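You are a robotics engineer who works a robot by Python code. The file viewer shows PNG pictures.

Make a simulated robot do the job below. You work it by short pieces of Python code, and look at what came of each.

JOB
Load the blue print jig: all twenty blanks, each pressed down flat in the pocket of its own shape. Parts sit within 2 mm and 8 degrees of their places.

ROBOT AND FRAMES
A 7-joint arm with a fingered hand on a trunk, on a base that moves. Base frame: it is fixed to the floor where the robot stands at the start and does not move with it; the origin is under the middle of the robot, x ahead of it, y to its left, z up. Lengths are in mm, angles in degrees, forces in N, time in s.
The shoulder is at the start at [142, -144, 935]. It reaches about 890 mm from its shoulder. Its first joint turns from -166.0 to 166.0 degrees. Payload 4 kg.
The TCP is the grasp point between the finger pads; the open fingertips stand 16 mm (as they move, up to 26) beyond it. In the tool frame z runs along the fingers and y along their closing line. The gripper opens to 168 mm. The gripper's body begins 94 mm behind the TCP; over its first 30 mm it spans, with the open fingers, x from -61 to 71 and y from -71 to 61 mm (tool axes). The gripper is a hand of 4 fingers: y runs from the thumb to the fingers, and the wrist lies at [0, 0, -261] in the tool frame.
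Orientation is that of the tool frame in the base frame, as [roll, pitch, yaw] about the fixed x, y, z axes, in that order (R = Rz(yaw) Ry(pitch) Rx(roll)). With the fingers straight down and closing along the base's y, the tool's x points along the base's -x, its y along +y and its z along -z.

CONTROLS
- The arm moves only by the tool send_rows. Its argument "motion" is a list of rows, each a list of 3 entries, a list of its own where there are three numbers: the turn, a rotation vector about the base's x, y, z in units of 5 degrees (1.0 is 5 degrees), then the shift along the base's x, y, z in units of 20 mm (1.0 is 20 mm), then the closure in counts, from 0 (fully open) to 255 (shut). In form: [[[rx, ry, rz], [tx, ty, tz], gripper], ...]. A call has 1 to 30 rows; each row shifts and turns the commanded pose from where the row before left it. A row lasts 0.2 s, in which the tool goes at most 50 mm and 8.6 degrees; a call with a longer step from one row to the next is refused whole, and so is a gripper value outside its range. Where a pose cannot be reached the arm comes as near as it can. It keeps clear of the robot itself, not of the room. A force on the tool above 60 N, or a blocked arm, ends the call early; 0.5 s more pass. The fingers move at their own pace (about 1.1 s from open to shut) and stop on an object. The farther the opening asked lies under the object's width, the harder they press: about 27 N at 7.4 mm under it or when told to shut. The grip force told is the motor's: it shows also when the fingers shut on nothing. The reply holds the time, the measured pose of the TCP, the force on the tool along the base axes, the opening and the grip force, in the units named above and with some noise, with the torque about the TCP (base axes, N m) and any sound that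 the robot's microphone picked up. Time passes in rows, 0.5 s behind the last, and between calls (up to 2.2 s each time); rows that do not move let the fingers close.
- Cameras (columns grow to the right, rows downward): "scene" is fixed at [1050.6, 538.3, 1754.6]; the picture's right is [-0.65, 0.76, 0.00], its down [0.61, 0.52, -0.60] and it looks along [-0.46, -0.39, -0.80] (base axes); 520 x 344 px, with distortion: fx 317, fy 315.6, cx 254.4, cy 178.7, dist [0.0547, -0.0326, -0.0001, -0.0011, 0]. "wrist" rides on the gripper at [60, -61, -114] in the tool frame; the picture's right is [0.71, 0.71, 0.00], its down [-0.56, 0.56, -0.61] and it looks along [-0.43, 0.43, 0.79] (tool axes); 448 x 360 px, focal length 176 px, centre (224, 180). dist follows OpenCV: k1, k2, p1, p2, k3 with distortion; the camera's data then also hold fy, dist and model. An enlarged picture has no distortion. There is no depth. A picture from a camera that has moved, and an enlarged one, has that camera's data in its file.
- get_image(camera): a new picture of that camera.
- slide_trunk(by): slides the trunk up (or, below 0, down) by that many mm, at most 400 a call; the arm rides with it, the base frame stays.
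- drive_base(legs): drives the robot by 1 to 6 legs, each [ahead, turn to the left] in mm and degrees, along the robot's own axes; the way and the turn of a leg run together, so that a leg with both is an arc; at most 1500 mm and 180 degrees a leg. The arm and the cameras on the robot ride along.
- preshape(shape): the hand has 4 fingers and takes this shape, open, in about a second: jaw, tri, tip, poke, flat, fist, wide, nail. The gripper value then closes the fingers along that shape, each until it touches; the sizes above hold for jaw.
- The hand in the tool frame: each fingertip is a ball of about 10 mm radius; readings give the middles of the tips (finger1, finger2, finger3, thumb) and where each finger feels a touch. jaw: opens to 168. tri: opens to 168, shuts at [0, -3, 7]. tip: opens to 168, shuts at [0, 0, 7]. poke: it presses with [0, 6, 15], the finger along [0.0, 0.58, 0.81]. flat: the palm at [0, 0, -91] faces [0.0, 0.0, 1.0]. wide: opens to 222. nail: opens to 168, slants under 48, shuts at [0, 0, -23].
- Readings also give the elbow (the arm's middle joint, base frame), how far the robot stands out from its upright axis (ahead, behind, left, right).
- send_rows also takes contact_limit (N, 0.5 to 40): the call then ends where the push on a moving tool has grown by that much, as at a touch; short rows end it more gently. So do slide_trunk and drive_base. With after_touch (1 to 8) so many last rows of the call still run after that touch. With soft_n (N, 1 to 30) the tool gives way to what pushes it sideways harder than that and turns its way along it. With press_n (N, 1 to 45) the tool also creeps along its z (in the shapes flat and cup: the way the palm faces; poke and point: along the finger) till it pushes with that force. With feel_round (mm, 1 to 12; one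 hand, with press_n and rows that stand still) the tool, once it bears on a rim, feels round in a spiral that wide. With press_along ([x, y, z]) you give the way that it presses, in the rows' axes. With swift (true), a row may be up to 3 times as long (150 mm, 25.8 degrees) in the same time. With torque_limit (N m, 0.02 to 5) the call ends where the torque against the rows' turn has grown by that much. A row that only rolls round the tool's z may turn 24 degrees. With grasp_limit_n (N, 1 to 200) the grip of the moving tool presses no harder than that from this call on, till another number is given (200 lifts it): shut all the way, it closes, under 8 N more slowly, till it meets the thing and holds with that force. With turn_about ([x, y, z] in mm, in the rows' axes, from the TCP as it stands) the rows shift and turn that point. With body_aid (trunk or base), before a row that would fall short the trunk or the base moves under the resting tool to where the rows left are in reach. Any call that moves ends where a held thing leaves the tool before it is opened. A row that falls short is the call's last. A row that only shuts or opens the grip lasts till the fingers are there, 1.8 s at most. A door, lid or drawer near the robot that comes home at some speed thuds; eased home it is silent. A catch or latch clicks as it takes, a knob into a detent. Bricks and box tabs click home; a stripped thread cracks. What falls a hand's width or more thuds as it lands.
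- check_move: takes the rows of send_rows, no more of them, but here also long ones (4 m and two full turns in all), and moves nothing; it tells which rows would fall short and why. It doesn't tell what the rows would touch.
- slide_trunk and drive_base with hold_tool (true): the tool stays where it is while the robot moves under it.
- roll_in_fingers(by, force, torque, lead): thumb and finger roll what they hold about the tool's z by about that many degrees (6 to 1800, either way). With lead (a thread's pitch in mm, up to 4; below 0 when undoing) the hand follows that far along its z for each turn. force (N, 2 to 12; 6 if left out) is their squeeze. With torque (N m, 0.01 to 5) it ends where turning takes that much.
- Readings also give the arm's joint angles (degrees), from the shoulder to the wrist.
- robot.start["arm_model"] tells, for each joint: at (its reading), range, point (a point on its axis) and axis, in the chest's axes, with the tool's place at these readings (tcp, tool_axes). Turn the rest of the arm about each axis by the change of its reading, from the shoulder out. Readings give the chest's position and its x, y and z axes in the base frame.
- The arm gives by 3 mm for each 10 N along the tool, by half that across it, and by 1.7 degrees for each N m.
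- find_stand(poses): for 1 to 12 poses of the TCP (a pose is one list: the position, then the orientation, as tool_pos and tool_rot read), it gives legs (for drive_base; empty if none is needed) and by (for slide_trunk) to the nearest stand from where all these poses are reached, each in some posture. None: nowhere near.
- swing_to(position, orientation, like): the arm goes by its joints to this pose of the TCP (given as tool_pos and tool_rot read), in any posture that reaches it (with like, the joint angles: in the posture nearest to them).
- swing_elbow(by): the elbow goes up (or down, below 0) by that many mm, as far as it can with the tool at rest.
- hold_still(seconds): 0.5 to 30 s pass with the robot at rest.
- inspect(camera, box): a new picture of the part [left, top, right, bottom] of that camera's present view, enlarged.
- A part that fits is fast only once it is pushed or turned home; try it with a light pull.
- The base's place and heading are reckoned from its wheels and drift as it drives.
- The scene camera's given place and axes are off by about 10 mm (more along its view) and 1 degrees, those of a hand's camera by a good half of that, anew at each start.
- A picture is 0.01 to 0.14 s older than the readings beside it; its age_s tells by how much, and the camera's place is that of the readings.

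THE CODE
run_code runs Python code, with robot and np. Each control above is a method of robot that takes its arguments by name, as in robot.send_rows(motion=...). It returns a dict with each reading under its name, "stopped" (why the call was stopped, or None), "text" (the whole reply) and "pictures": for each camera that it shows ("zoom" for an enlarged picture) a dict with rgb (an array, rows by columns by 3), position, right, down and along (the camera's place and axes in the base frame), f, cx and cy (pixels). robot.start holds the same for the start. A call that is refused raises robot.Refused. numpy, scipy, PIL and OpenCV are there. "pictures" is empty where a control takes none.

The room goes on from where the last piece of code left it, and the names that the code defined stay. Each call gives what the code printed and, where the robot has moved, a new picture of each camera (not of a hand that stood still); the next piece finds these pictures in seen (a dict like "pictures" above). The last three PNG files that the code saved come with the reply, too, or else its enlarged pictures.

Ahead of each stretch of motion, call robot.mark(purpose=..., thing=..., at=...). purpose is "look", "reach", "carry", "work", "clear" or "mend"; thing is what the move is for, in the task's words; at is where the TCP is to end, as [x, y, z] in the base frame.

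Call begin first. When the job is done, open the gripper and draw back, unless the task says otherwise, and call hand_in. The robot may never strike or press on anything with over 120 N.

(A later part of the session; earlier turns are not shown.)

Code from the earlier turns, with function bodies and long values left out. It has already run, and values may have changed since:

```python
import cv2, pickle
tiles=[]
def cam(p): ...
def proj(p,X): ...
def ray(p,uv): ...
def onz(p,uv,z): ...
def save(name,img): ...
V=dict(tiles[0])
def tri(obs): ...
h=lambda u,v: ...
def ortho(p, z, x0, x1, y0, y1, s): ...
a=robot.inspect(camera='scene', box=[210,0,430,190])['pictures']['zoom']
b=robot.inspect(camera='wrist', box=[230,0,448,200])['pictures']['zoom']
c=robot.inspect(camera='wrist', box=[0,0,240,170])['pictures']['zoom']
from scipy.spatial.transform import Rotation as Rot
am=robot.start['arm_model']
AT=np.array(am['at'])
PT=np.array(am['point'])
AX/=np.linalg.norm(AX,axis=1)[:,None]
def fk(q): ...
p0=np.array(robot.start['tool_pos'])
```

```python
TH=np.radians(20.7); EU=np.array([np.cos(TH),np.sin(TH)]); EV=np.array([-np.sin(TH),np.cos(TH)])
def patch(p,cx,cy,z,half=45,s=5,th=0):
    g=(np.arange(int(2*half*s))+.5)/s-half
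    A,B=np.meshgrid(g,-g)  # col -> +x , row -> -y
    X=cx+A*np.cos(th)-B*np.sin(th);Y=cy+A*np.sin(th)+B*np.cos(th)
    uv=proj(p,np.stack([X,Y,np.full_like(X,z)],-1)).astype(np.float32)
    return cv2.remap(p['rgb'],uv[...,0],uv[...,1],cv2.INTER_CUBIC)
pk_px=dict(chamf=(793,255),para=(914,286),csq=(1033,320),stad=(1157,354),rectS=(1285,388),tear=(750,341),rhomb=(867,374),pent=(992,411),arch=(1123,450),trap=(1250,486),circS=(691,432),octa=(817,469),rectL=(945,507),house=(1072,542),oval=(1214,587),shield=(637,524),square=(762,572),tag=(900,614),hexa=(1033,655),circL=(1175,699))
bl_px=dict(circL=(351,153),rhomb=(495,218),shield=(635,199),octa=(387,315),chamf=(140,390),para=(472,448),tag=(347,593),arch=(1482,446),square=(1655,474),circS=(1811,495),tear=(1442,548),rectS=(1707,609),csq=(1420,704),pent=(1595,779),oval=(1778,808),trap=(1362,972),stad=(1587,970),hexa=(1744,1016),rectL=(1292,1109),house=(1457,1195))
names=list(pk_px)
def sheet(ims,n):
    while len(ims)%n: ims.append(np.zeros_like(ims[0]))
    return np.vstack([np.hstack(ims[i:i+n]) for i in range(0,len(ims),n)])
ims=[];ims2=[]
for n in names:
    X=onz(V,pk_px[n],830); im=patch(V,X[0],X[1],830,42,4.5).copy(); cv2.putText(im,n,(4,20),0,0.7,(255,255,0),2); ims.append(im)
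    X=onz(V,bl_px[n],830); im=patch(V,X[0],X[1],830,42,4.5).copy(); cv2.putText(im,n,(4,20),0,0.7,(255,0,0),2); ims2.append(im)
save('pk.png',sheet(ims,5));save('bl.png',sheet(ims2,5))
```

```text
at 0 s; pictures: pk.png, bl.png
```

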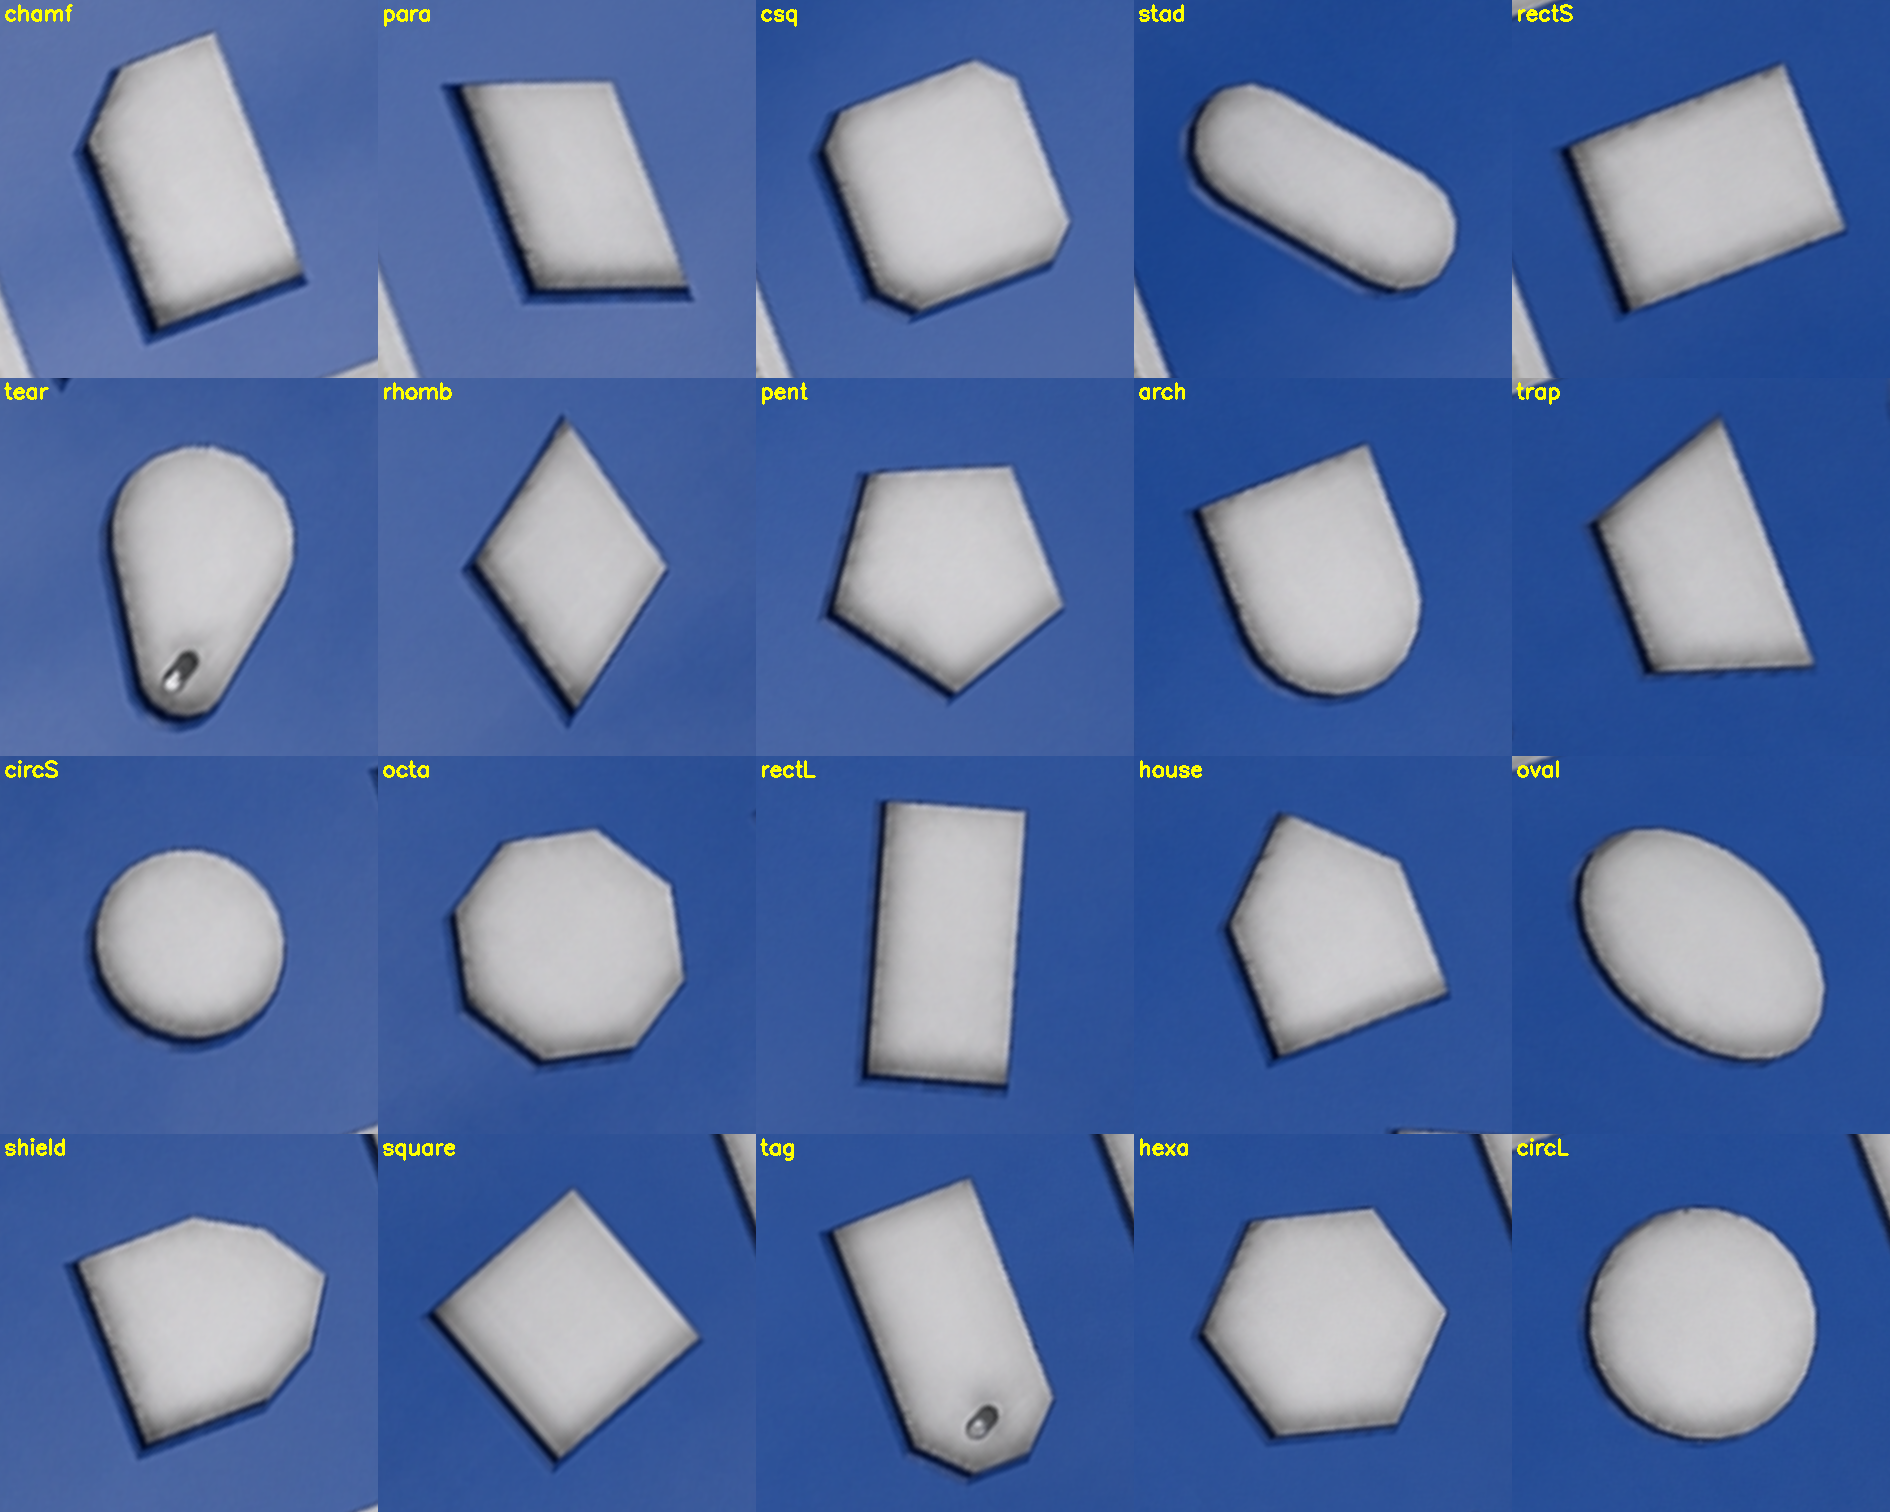

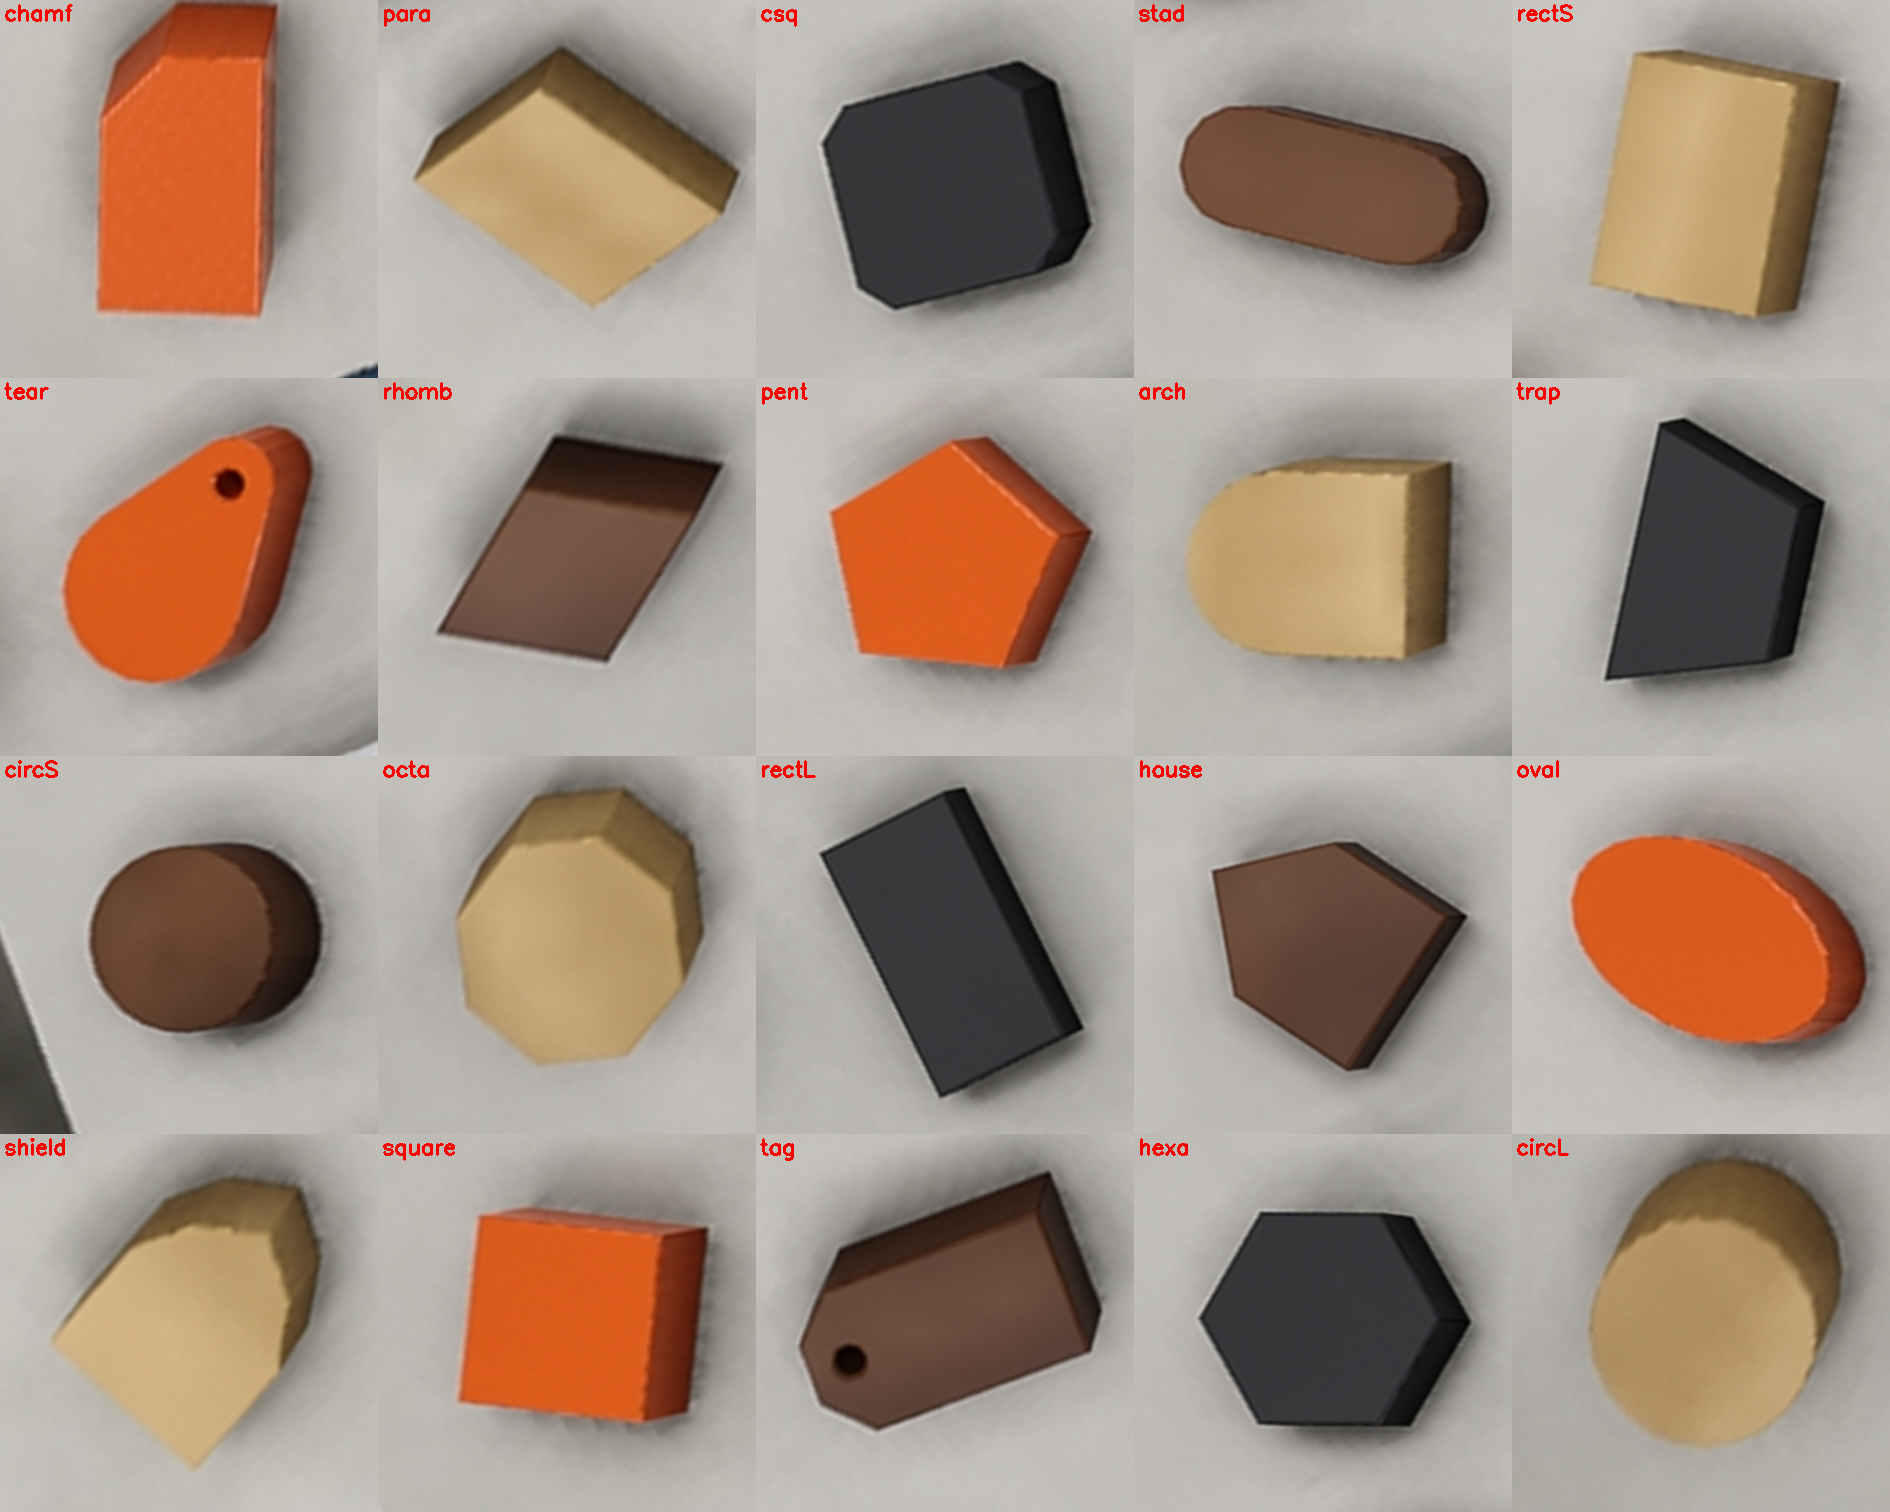

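```python
lib=r'''
import numpy as np, cv2
from scipy.spatial.transform import Rotation as Rot
from scipy.ndimage import map_coordinates, gaussian_filter1d
def reg(n,R,ph=0):
    a=np.radians(ph)+np.arange(n)*2*np.pi/n; return np.c_[R*np.cos(a),R*np.sin(a)]
def arc(cx,R,a0,a1,n):
    a=np.linspace(a0,a1,n+1); return np.c_[cx+R*np.cos(a),R*np.sin(a)]
def symm(pts,apex=None):
    pts=[list(p) for p in pts]
    return np.array([[x,-y] for x,y in pts]+([[apex,0]] if apex is not None else [])+[[x,y] for x,y in pts[::-1]],float)
def tearf(R,r,d):
    a=np.arccos((R-r)/d); return np.vstack([arc(d,r,-a,a,10),arc(0,R,a,2*np.pi-a,22)])
pi=np.pi
SH=dict(
 chamf=(lambda l,w,a,b:np.array([[-l/2,-w/2],[l/2,-w/2],[l/2,w/2-b],[l/2-a,w/2],[-l/2,w/2]]),[56,36,13,13]),
 para=(lambda l,w,s:np.array([[-l/2-s/2,-w/2],[l/2-s/2,-w/2],[l/2+s/2,w/2],[-l/2+s/2,w/2]]),[49,33,11.5]),
 csq=(lambda l,w,c:symm([(-l/2,w/2-c),(-l/2+c,w/2),(l/2-c,w/2),(l/2,w/2-c)]),[46,46,7]),
 stad=(lambda l,w:np.vstack([arc((l-w)/2,w/2,-pi/2,pi/2,12),arc(-(l-w)/2,w/2,pi/2,3*pi/2,12)]),[62,27]),
 rectS=(lambda l,w:symm([(-l/2,w/2),(l/2,w/2)]),[52,38]),
 tear=(tearf,[19.5,9,30]),
 rhomb=(lambda a,b:np.array([[a,0],[0,b],[-a,0],[0,-b]]),[32,21]),
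 pent=(lambda R:reg(5,R),[27]),
 arch=(lambda w,a:np.vstack([[[-a+4,-w/2]],arc(4,w/2,-pi/2,pi/2,16),[[-a+4,w/2]]]),[40,28]),
 trap=(lambda a,b,w:np.array([[-a/2,-w/2],[a/2,-w/2],[b/2,w/2],[-b/2,w/2]]),[58,35,33]),
 circS=(lambda R:reg(36,R),[20.5]),
 octa=(lambda R:reg(8,R,22.5),[26.5]),
 rectL=(lambda l,w:symm([(-l/2,w/2),(l/2,w/2)]),[60,30]),
 house=(lambda w,a,b:symm([(-20,w/2),(-20+a,w/2)],-20+b),[40,30,49]),
 oval=(lambda a,b:reg(40,1)*[a,b],[30,20]),
 shield=(lambda w,a,w2,b,c:symm([(-22,w/2),(-22+a,w/2),(-22+b,w2/2)],-22+c),[43,27,28,41,50]),
 square=(lambda l,w:symm([(-l/2,w/2),(l/2,w/2)]),[42,42]),
 tag=(lambda w,a,w2,b:symm([(-29,w/2),(-29+a,w/2),(-29+b,w2/2)]),[32,50,14,61]),
 hexa=(lambda R:reg(6,R),[27]),
 circL=(lambda R:reg(36,R),[25]),
)
def enorm(P):
    E=np.roll(P,-1,0)-P; L=np.linalg.norm(E,axis=1); return np.c_[E[:,1],-E[:,0]]/L[:,None],L
def offset(P,c):
    N,_=enorm(P); M=np.roll(N,1,0); return P+c*(N+M)/(1+(N*M).sum(1))[:,None]
def rot2(t): c,s=np.cos(t),np.sin(t); return np.array([[c,-s],[s,c]])
def place(P,pose): return P@rot2(np.radians(pose[2])).T+np.asarray(pose[:2])
def rv(v): return cv2.Rodrigues(np.radians(np.asarray(v,float)))[0]
def pj(C,R,K,X):
    Y=(X-C)@R.T; return np.c_[K[0]*Y[:,0]/Y[:,2]+K[1],K[0]*Y[:,1]/Y[:,2]+K[2]]
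def samp(img,uv):
    return cv2.remap(img,uv[...,0].astype(np.float32),uv[...,1].astype(np.float32),cv2.INTER_LINEAR,borderMode=cv2.BORDER_REPLICATE)
'''
open('lib1.py','w').write(lib); exec(lib)
# initial headings (deg, of the local +x) read from the rectified sheets
pk_th=dict(chamf=110.7,para=110.7,csq=20.7,stad=-30,rectS=20.7,tear=-99,rhomb=90,pent=-16,arch=-69.3,trap=110.7,circS=0,octa=9,rectL=86,house=110.7,oval=-41,shield=20.7,square=41,tag=-69.3,hexa=5,circL=0)
bl_th=dict(chamf=89,para=-35,csq=14,stad=-12,rectS=80,tear=55,rhomb=27,pent=14,arch=180,trap=78,circS=0,octa=7,rectL=-63,house=137,oval=-30,shield=48,square=-6,tag=-160,hexa=0,circL=0)
bl_th['trap']=-102
PK={};BL={}
ims=[];ims2=[]
def drawpoly(im,P,cx,cy,half,s,col):
    q=np.c_[(P[:,0]-cx+half)*s-.5,(half-(P[:,1]-cy))*s-.5]; cv2.polylines(im,[np.round(q*16).astype(np.int32)],True,col,1,cv2.LINE_AA,4)
def masks(n,kind):
    X=onz(V,(pk_px if kind=='p' else bl_px)[n],830); im=patch(V,X[0],X[1],830,42,4.5).copy()
    f=im.astype(float)
    if kind=='p': m=(f[...,0]>115)&(f[...,2]-f[...,0]<30)
    else: m=(f[...,0]-f[...,2]>22)|(f.max(-1)<110)
    k,lab=cv2.connectedComponents(m.astype(np.uint8)); m=(lab==lab[189,189]).astype(np.uint8)
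    cs,_=cv2.findContours(m,cv2.RETR_EXTERNAL,cv2.CHAIN_APPROX_NONE); M=cv2.moments(max(cs,key=len))
    return X,im,np.array([X[0]+(M['m10']/M['m00']+.5)/4.5-42,X[1]+42-(M['m01']/M['m00']+.5)/4.5])
def cen(P):
    M=cv2.moments(P.astype(np.float32)); return np.array([M['m10'],M['m01']])/M['m00']
for n in names:
    P=SH[n][0](*SH[n][1])
    for kind,th,D,L,dz in (('p',pk_th,PK,ims,1.5),('b',bl_th,BL,ims2,6)):
        X,im,c_=masks(n,kind)
        c_=c_-(V['position'][:2]-c_)/925*dz
        c_=c_-rot2(np.radians(th[n]))@cen(P)
        D[n]=np.array([*c_,th[n]]); drawpoly(im,place(P,D[n]),X[0],X[1],42,4.5,(0,255,0)); L.append(im)
save('pk.png',sheet(ims,5)[::1,::1]);save('bl.png',sheet(ims2,5))
```

```text
at 0 s; pictures: pk.png, bl.png
```

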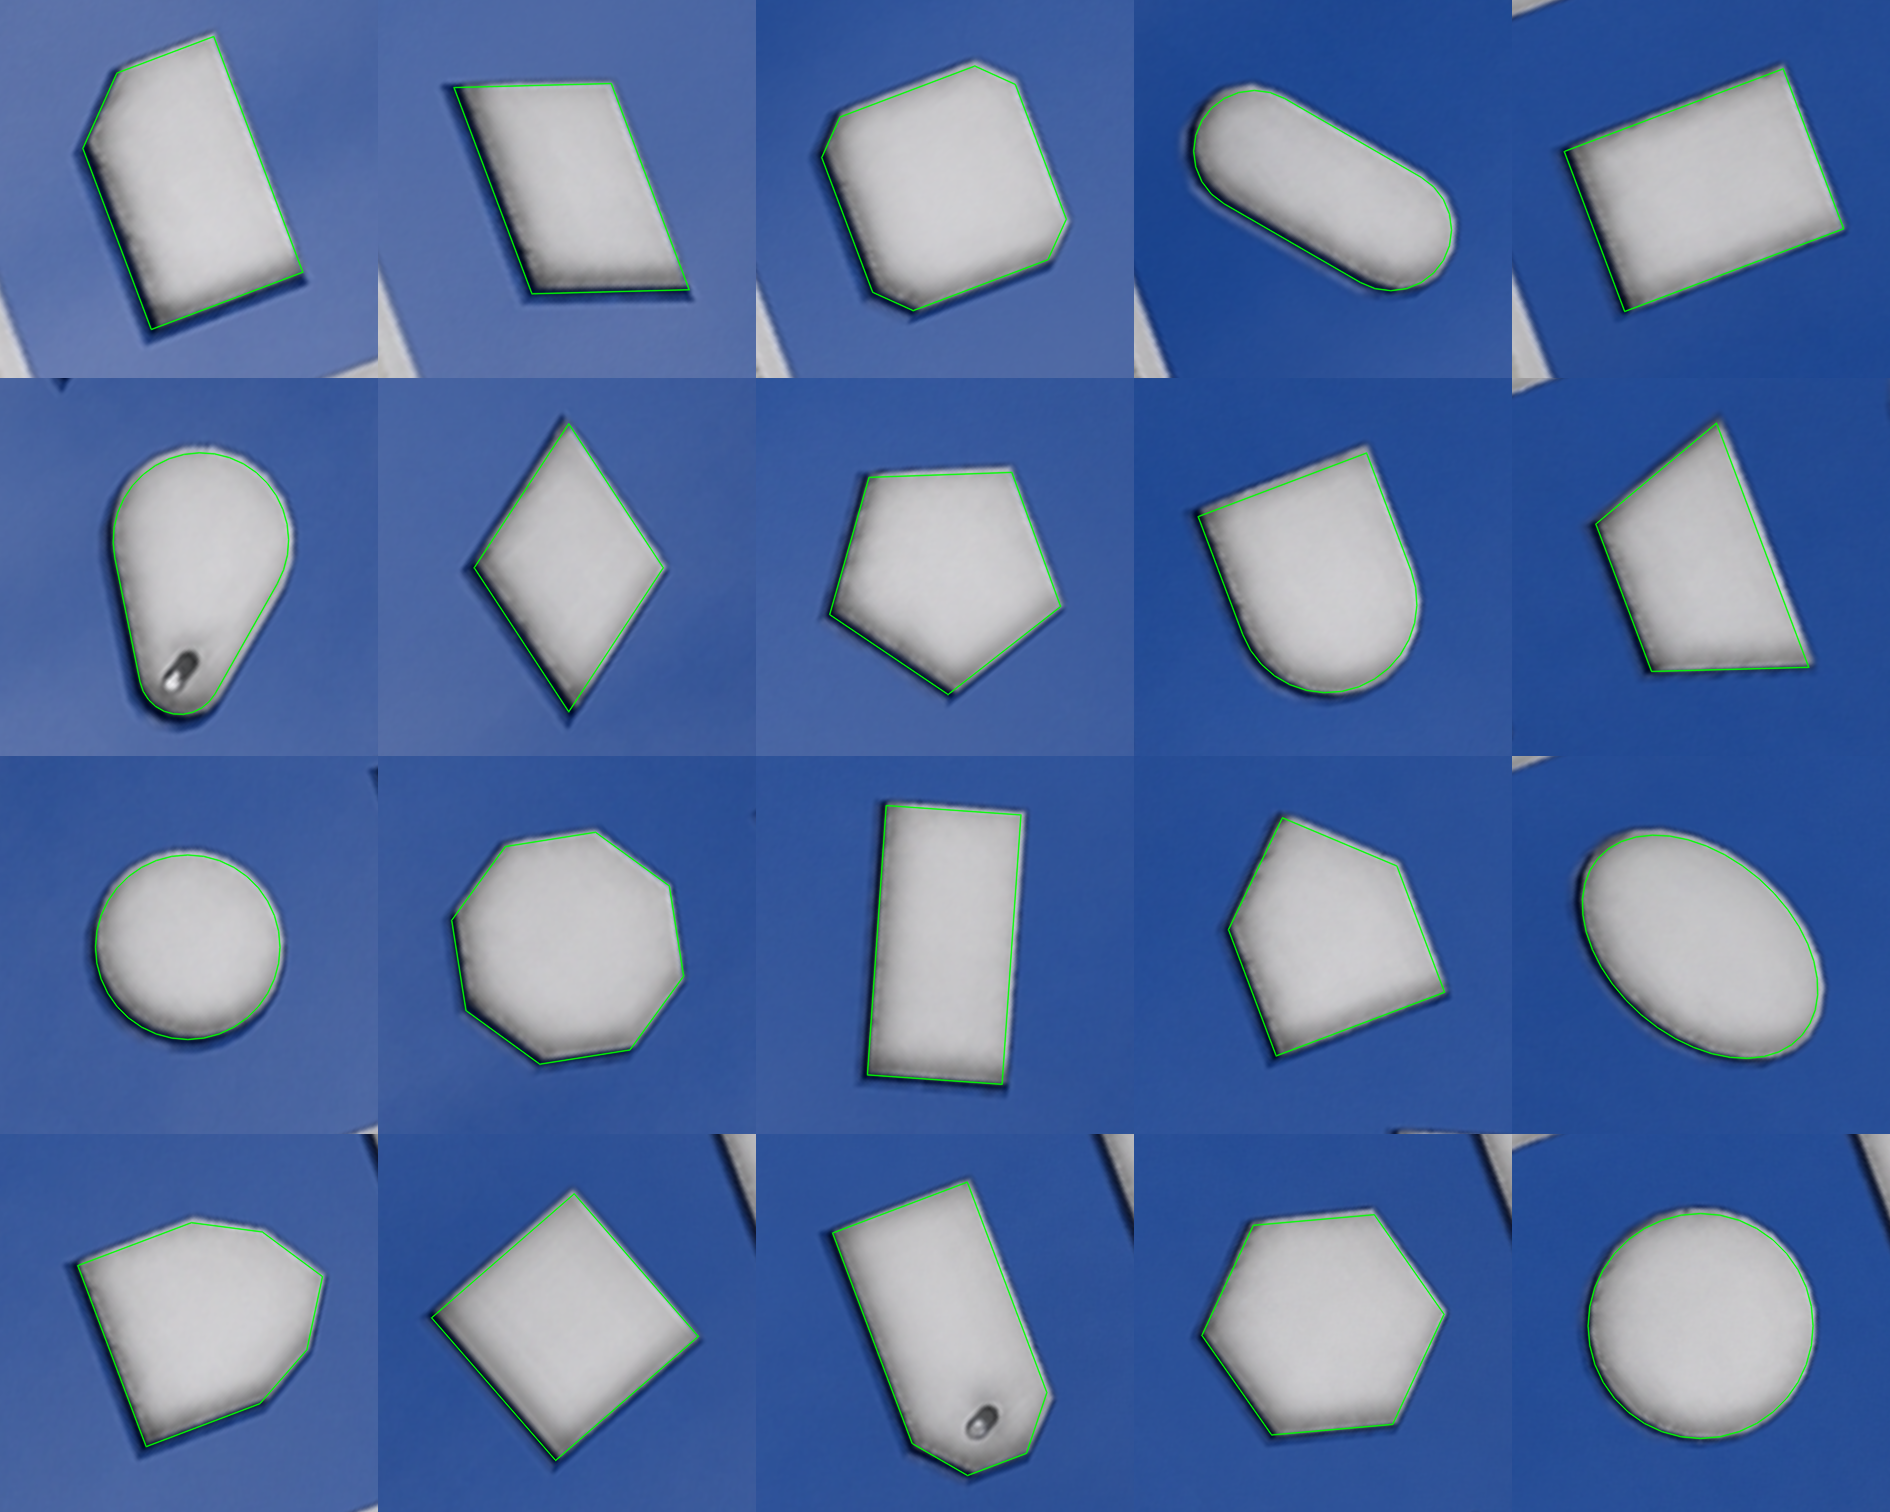

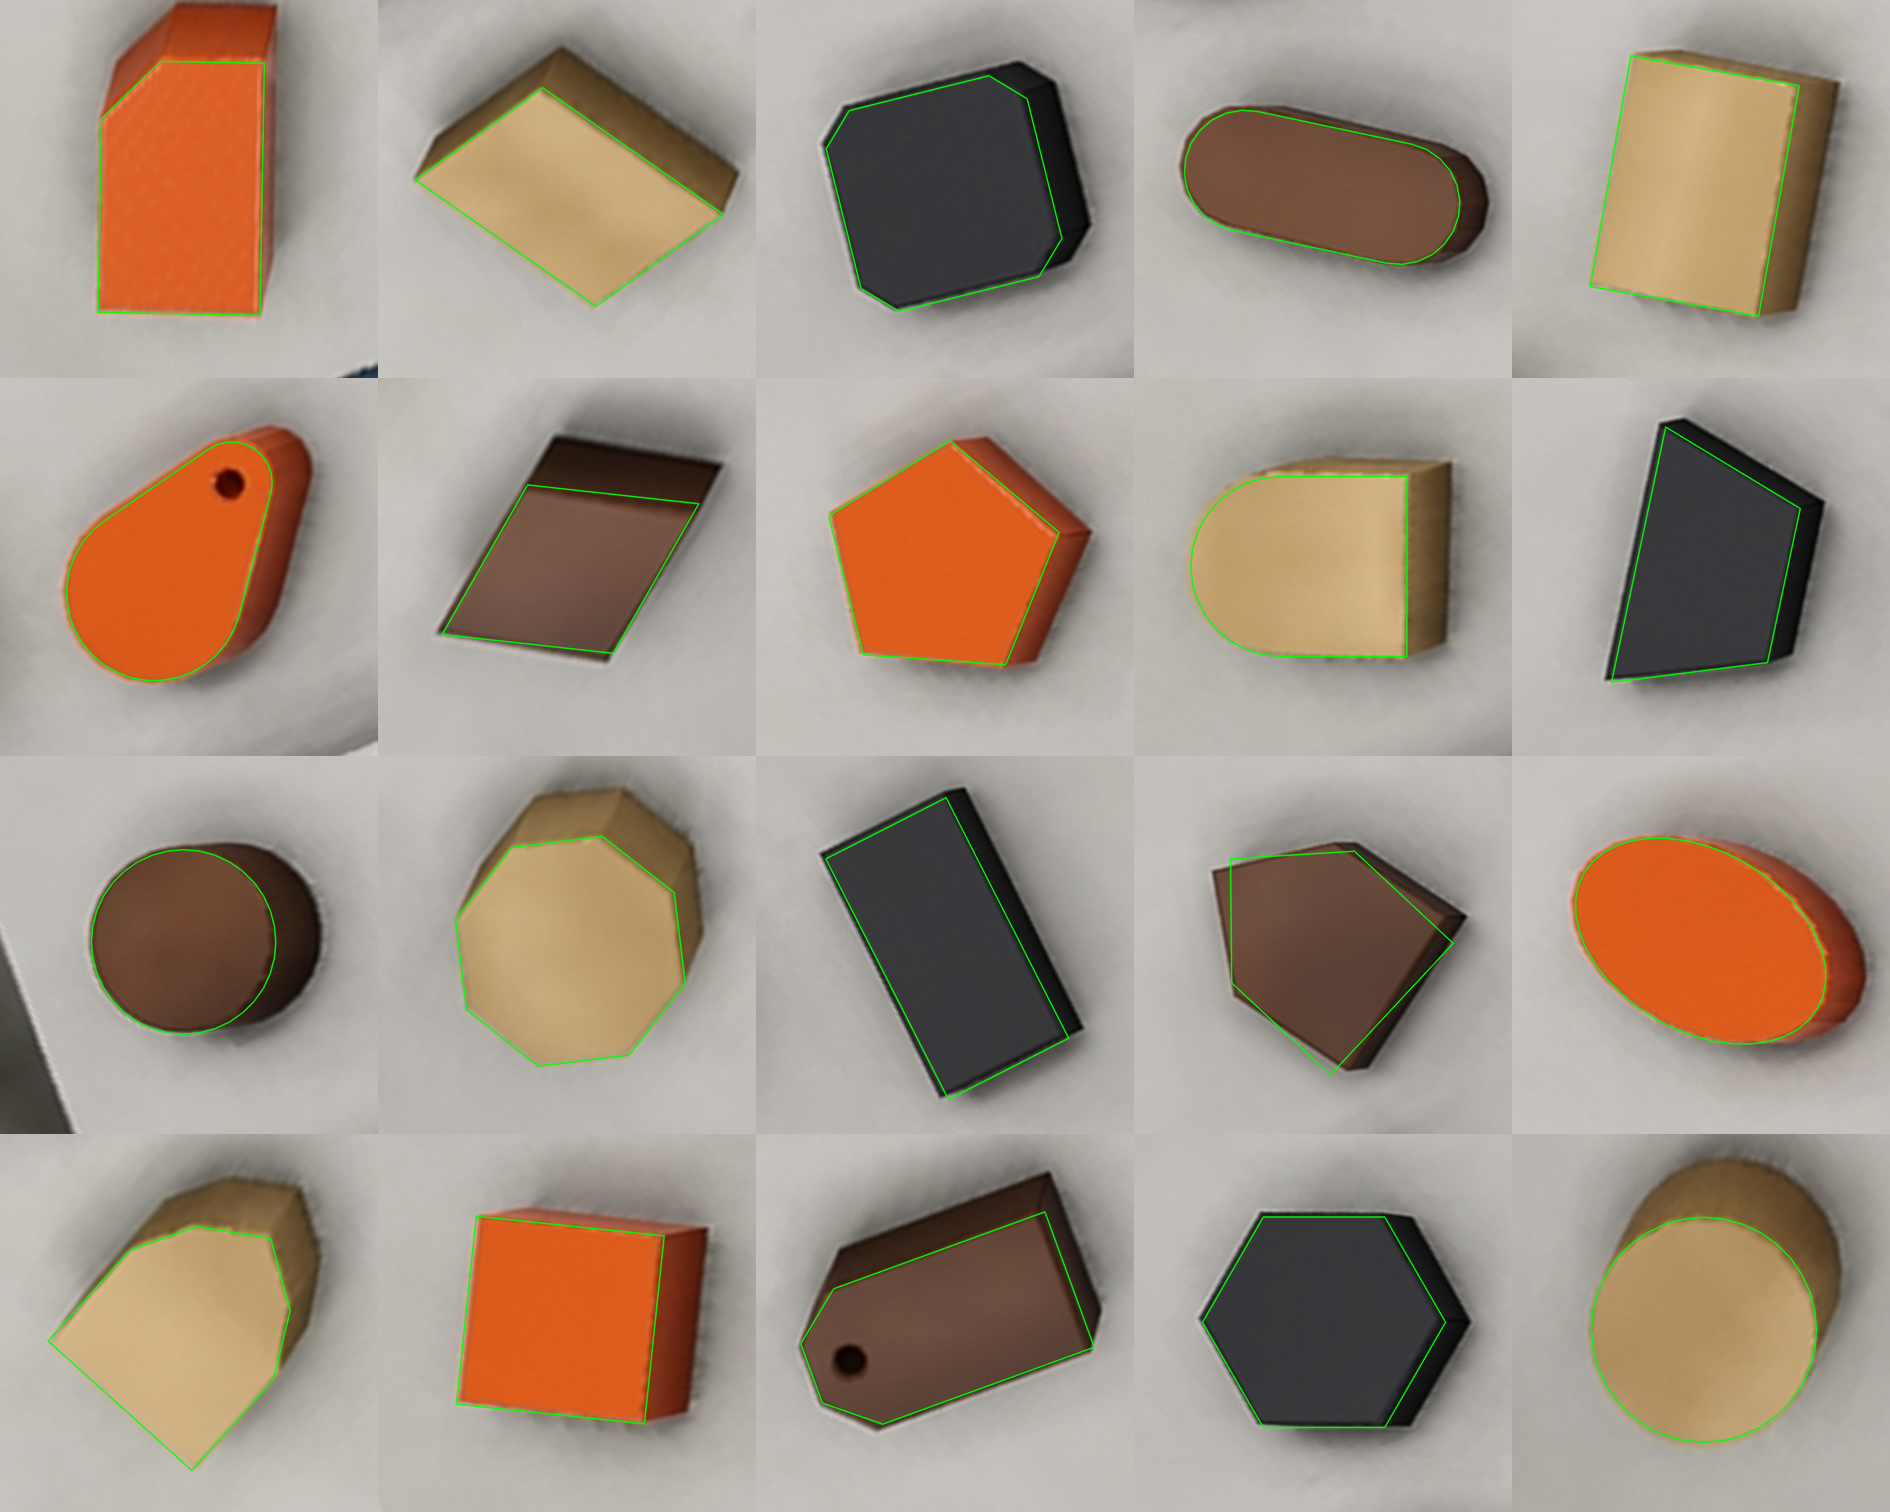

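```python
BL['house'][2]=146
def wtiles(boxes):
    return [robot.inspect(camera='wrist',box=list(map(int,b)))['pictures']['zoom'] for b in boxes]
start_tiles=wtiles([[115,125,215,205],[170,135,270,215],[215,145,315,225],[170,195,270,275],[215,195,315,275],[348,200,448,280]])
LOG=[]
def show(r,keys=('stopped','time_s','tool_pos','tool_rot','force','wrist_torque','grip_width','grasp_force','fingertips','joint angles','chest position')):
    LOG.append({k:v for k,v in r.items() if k!='pictures'})
    print(' | '.join(f'{k}: {np.array(r[k]).tolist()}' for k in keys if k in r))
robot.mark(purpose='reach',thing='shield blank',at=[530,-260,835])
r=robot.preshape(shape='tip'); print(r['text'])
p=robot.get_image(camera='wrist')['pictures']['wrist']; print(p['position'],p['right'],p['along'])
hz=robot.inspect(camera='scene', box=[140,20,260,100])['pictures']['zoom']
save('hand.png',cv2.resize(hz['rgb'],None,fx=2,fy=2,interpolation=cv2.INTER_CUBIC))
```

```text
time_s: 0.9
tool_pos: [401.2, -299.3, 1054.1]
tool_rot: [180.0, 0.0, -180.0]
force: [0.1, -0.8, -0.3]
wrist_torque: [0.01, 0.01, 0.02]
grip_width: 168.1
grasp_force: 0.0
shape: tip
fingertips: [[119.6, -0.1, -9.3], [0.6, 93.1, 6.7], [-120.4, 0.2, -8.7], [0.0, -93.1, 6.9]]
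joint angles: [60.4, -27.9, -4.2, 94.4, -6.5, 89.9, -116.0]
elbow: [157.1, -152.2, 1277.2]
trunk travel left (down, up): [-499.0, 91.0]
robot x, y, heading: [-0.3, 2.4, 0.0]
stands out: [535.0, 255.0, 267.0, 405.0]
chest position: [0.7, -0.3, 1014.5]
chest axes: [[1.0, 0.0, 0.0], [0.0, 1.0, 0.0001], [0.0, -0.0001, 1.0]]
[ 340.2 -360.4 1166.8] [-7.070e-01  7.072e-01  2.000e-04] [ 0.4352  0.4354 -0.788 ]
at 1 s; pictures: scene, wrist, hand.png
```

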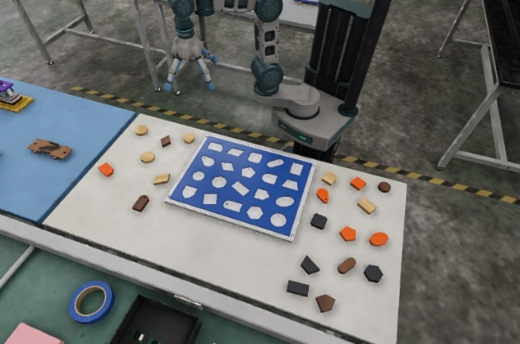

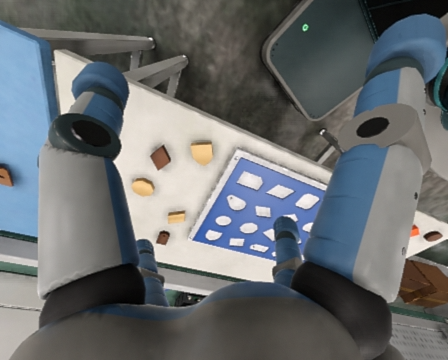

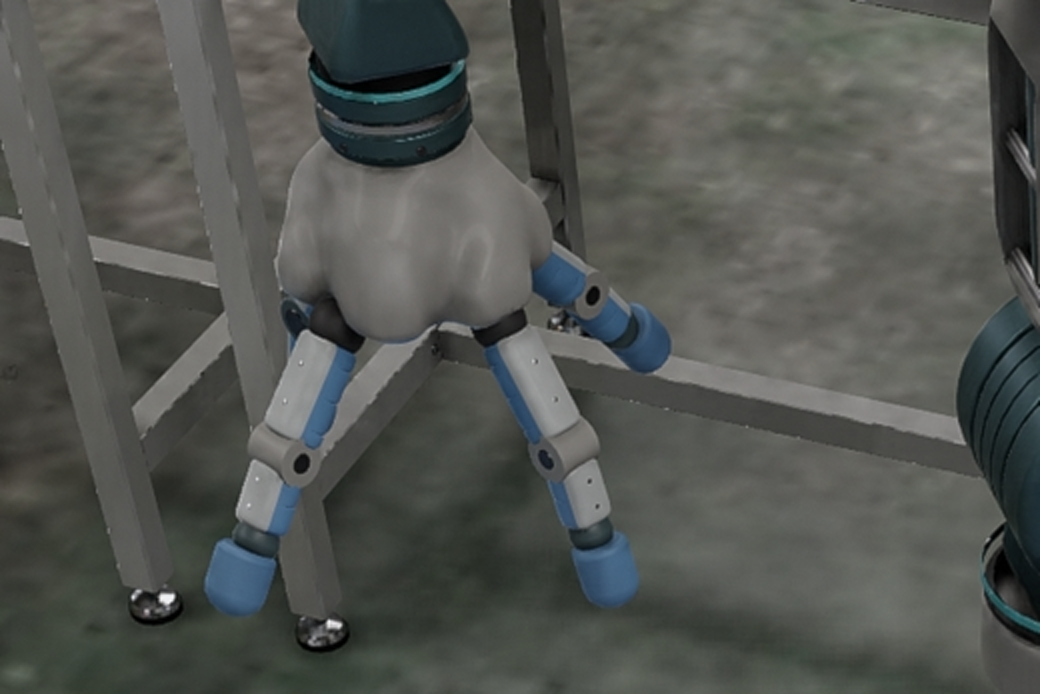

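```python
def Rtool(r): return Rot.from_euler('xyz',r['tool_rot'],degrees=True).as_matrix()
def psi_of(R): return np.degrees(np.arctan2(R[1,1],R[0,1]))
def Rpsi(psi): return Rot.from_euler('z',psi-90,degrees=True).as_matrix()@np.diag([-1.,1,-1])
def wrap(a,m=360): return (a+m/2)%m-m/2
def cnt(w): return float(np.clip(255*(1-w/168),0,255))
def ss(t,a=0,b=1):
    t=np.clip((np.asarray(t,float)-a)/(b-a),0,1); return t*t*(3-2*t)
def prof(t,e=0.25):
    t=np.clip(np.asarray(t,float),0,1); v=1/(1-e)
    return np.where(t<e,v*t*t/(2*e),np.where(t>1-e,1-v*(1-t)**2/(2*e),v*(t-e/2)))
ST=dict(r=r,g=0.,psi=90.)
def cur():
    r=ST['r']; ps=psi_of(Rtool(r)); ST['psi']=ST['psi']+wrap(ps-ST['psi']); return np.array([*r['tool_pos'],ST['psi']])
def rows_from(path,start):
    path=np.asarray(path,float); d=np.diff(np.vstack([start,path[:,:4]]),axis=0)
    return [[[0.,0.,float(e[3]/5)],[float(x) for x in e[:3]/20],float(g)] for e,g in zip(d,path[:,4])]
def run(rows,**kw):
    r=robot.send_rows(motion=rows,**kw); ST['r']=r; ST['g']=rows[-1][2]; ST['psi']+=sum(x[0][2] for x in rows)*5
    show(r); return r
s=cur(); tgt=np.array([515,-266,935,130.])
N=9; t=prof(np.arange(1,N+1)/N)
path=np.c_[s+np.outer(t,tgt-s),cnt(66)*t]
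rows=rows_from(path,s); print(robot.check_move(motion=rows)['text'])
r=run(rows); print(r['text'])
```

```text
every row is in reach
fingertips at the last pose, as now bent (base frame): [[424.0, -343.0, 943.0], [456.0, -195.0, 927.0], [607.0, -189.0, 943.0], [575.0, -338.0, 927.0]]
stopped: None | time_s: 3.2 | tool_pos: [514.5, -266.4, 934.8] | tool_rot: [179.9, -0.2, -140.0] | force: [0.6, -0.8, 0.6] | wrist_torque: [0.0, -0.01, 0.01] | grip_width: 66.2 | grasp_force: 0.1 | fingertips: [[123.9, 0.3, -12.6], [-0.2, 43.9, 7.2], [-124.4, -0.3, -13.7], [-0.2, -41.5, 6.1]] | joint angles: [55.8, -36.3, 15.1, 94.7, 0.2, 70.4, -149.5] | chest position: [0.7, -0.3, 1014.5]
time_s: 3.2
tool_pos: [514.5, -266.4, 934.8]
tool_rot: [179.9, -0.2, -140.0]
force: [0.6, -0.8, 0.6]
wrist_torque: [0.0, -0.01, 0.01]
grip_width: 66.2
grasp_force: 0.1
shape: tip
fingertips: [[123.9, 0.3, -12.6], [-0.2, 43.9, 7.2], [-124.4, -0.3, -13.7], [-0.2, -41.5, 6.1]]
joint angles: [55.8, -36.3, 15.1, 94.7, 0.2, 70.4, -149.5]
elbow: [247.9, -170.5, 1258.0]
joints allow a turn about the tool's z of: [340.0, -20.0]
trunk travel left (down, up): [-499.0, 91.0]
robot x, y, heading: [-0.3, 2.4, 0.0]
stands out: [626.0, 255.0, 267.0, 381.0]
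chest position: [0.7, -0.3, 1014.5]
chest axes: [[1.0, 0.0, 0.0], [0.0, 1.0, 0.0001], [0.0, -0.0001, 1.0]]
at 3 s; pictures: scene, wrist
```

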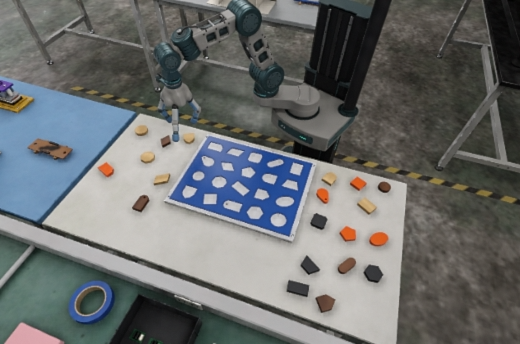

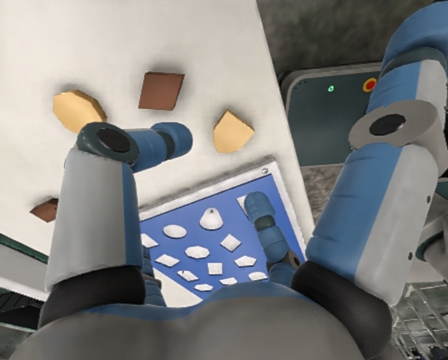

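```python
def mosaic(tl,F,box,f0,c0):
    k=F/f0; W=int((box[2]-box[0])*k);H=int((box[3]-box[1])*k)
    M={kk:tl[0][kk] for kk in ('position','right','down','along')}; M.update(f=F,cx=(c0[0]-box[0])*k,cy=(c0[1]-box[1])*k)
    acc=np.zeros((H,W,3),np.float32);ww=np.zeros((H,W),np.float32)
    for p in tl:
        s_=p['f']/F; hh,w_=p['rgb'].shape[:2]
        A=np.array([[s_,0,p['cx']-.5-M['cx']*s_],[0,s_,p['cy']-.5-M['cy']*s_]])
        im=cv2.warpAffine(p['rgb'].astype(np.float32),A,(W,H),flags=cv2.INTER_CUBIC|cv2.WARP_INVERSE_MAP,borderMode=cv2.BORDER_REPLICATE)
        mx=np.arange(W)*s_+A[0,2];my=np.arange(H)*s_+A[1,2]
        w=np.outer(np.clip(np.minimum(my-1,hh-2-my),0,20),np.clip(np.minimum(mx-1,w_-2-mx),0,20)).astype(np.float32)
        acc+=im*w[...,None]; ww+=w
    M['rgb']=(acc/np.maximum(ww,1e-6)[...,None]).clip(0,255).astype(np.uint8); M['valid']=ww>0
    return M
def wview(box=(30,50,340,310),tw=112,th=90):
    nx=int(np.ceil((box[2]-box[0]-6)/(tw-6)));ny=int(np.ceil((box[3]-box[1]-6)/(th-6)))
    tl=wtiles([[x,y,x+tw,y+th] for y in np.linspace(box[1],box[3]-th,ny).round() for x in np.linspace(box[0],box[2]-tw,nx).round()])
    M=mosaic(tl,176.1*4,box,176.1,(224,180)); r=ST['r']
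    M['tips']=np.array(r['fingertips']); M['tool']=np.array(r['tool_pos']); M['Rt']=Rtool(r); M['stand']=ST['stand']; M['kind']='w'; M['q']=np.array(r['joint angles'])
    return M
ST['stand']=0
v1=wview()
v0=mosaic(start_tiles,176.1*4,(115,125,448,280),176.1,(224,180)); r0=robot.start
v0.update(tips=np.array(r0['fingertips']),tool=np.array(r0['tool_pos']),Rt=Rtool(r0),stand=0,kind='w')
vs=mosaic(tiles,1920,(85,105,440,330),317,(254.4,178.7)); vs.update(kind='s')
for v in (v0,v1):
    C,R=cam(v); print(v['Rt'].T@(C-v['tool']), (R@v['Rt']).round(4).tolist())
save('v1.png',v1['rgb'])
```

```text
[  60.9  -61.1 -112.7] [[0.707, 0.7072, -0.0002], [-0.5574, 0.5571, -0.6156], [-0.4353, 0.4354, 0.788]]
[  60.72579939  -59.87773996 -113.29339586] [[0.7056, 0.7086, 0.0002], [-0.5583, 0.5561, -0.6157], [-0.4364, 0.4343, 0.788]]
at 3 s; pictures: v1.png
```

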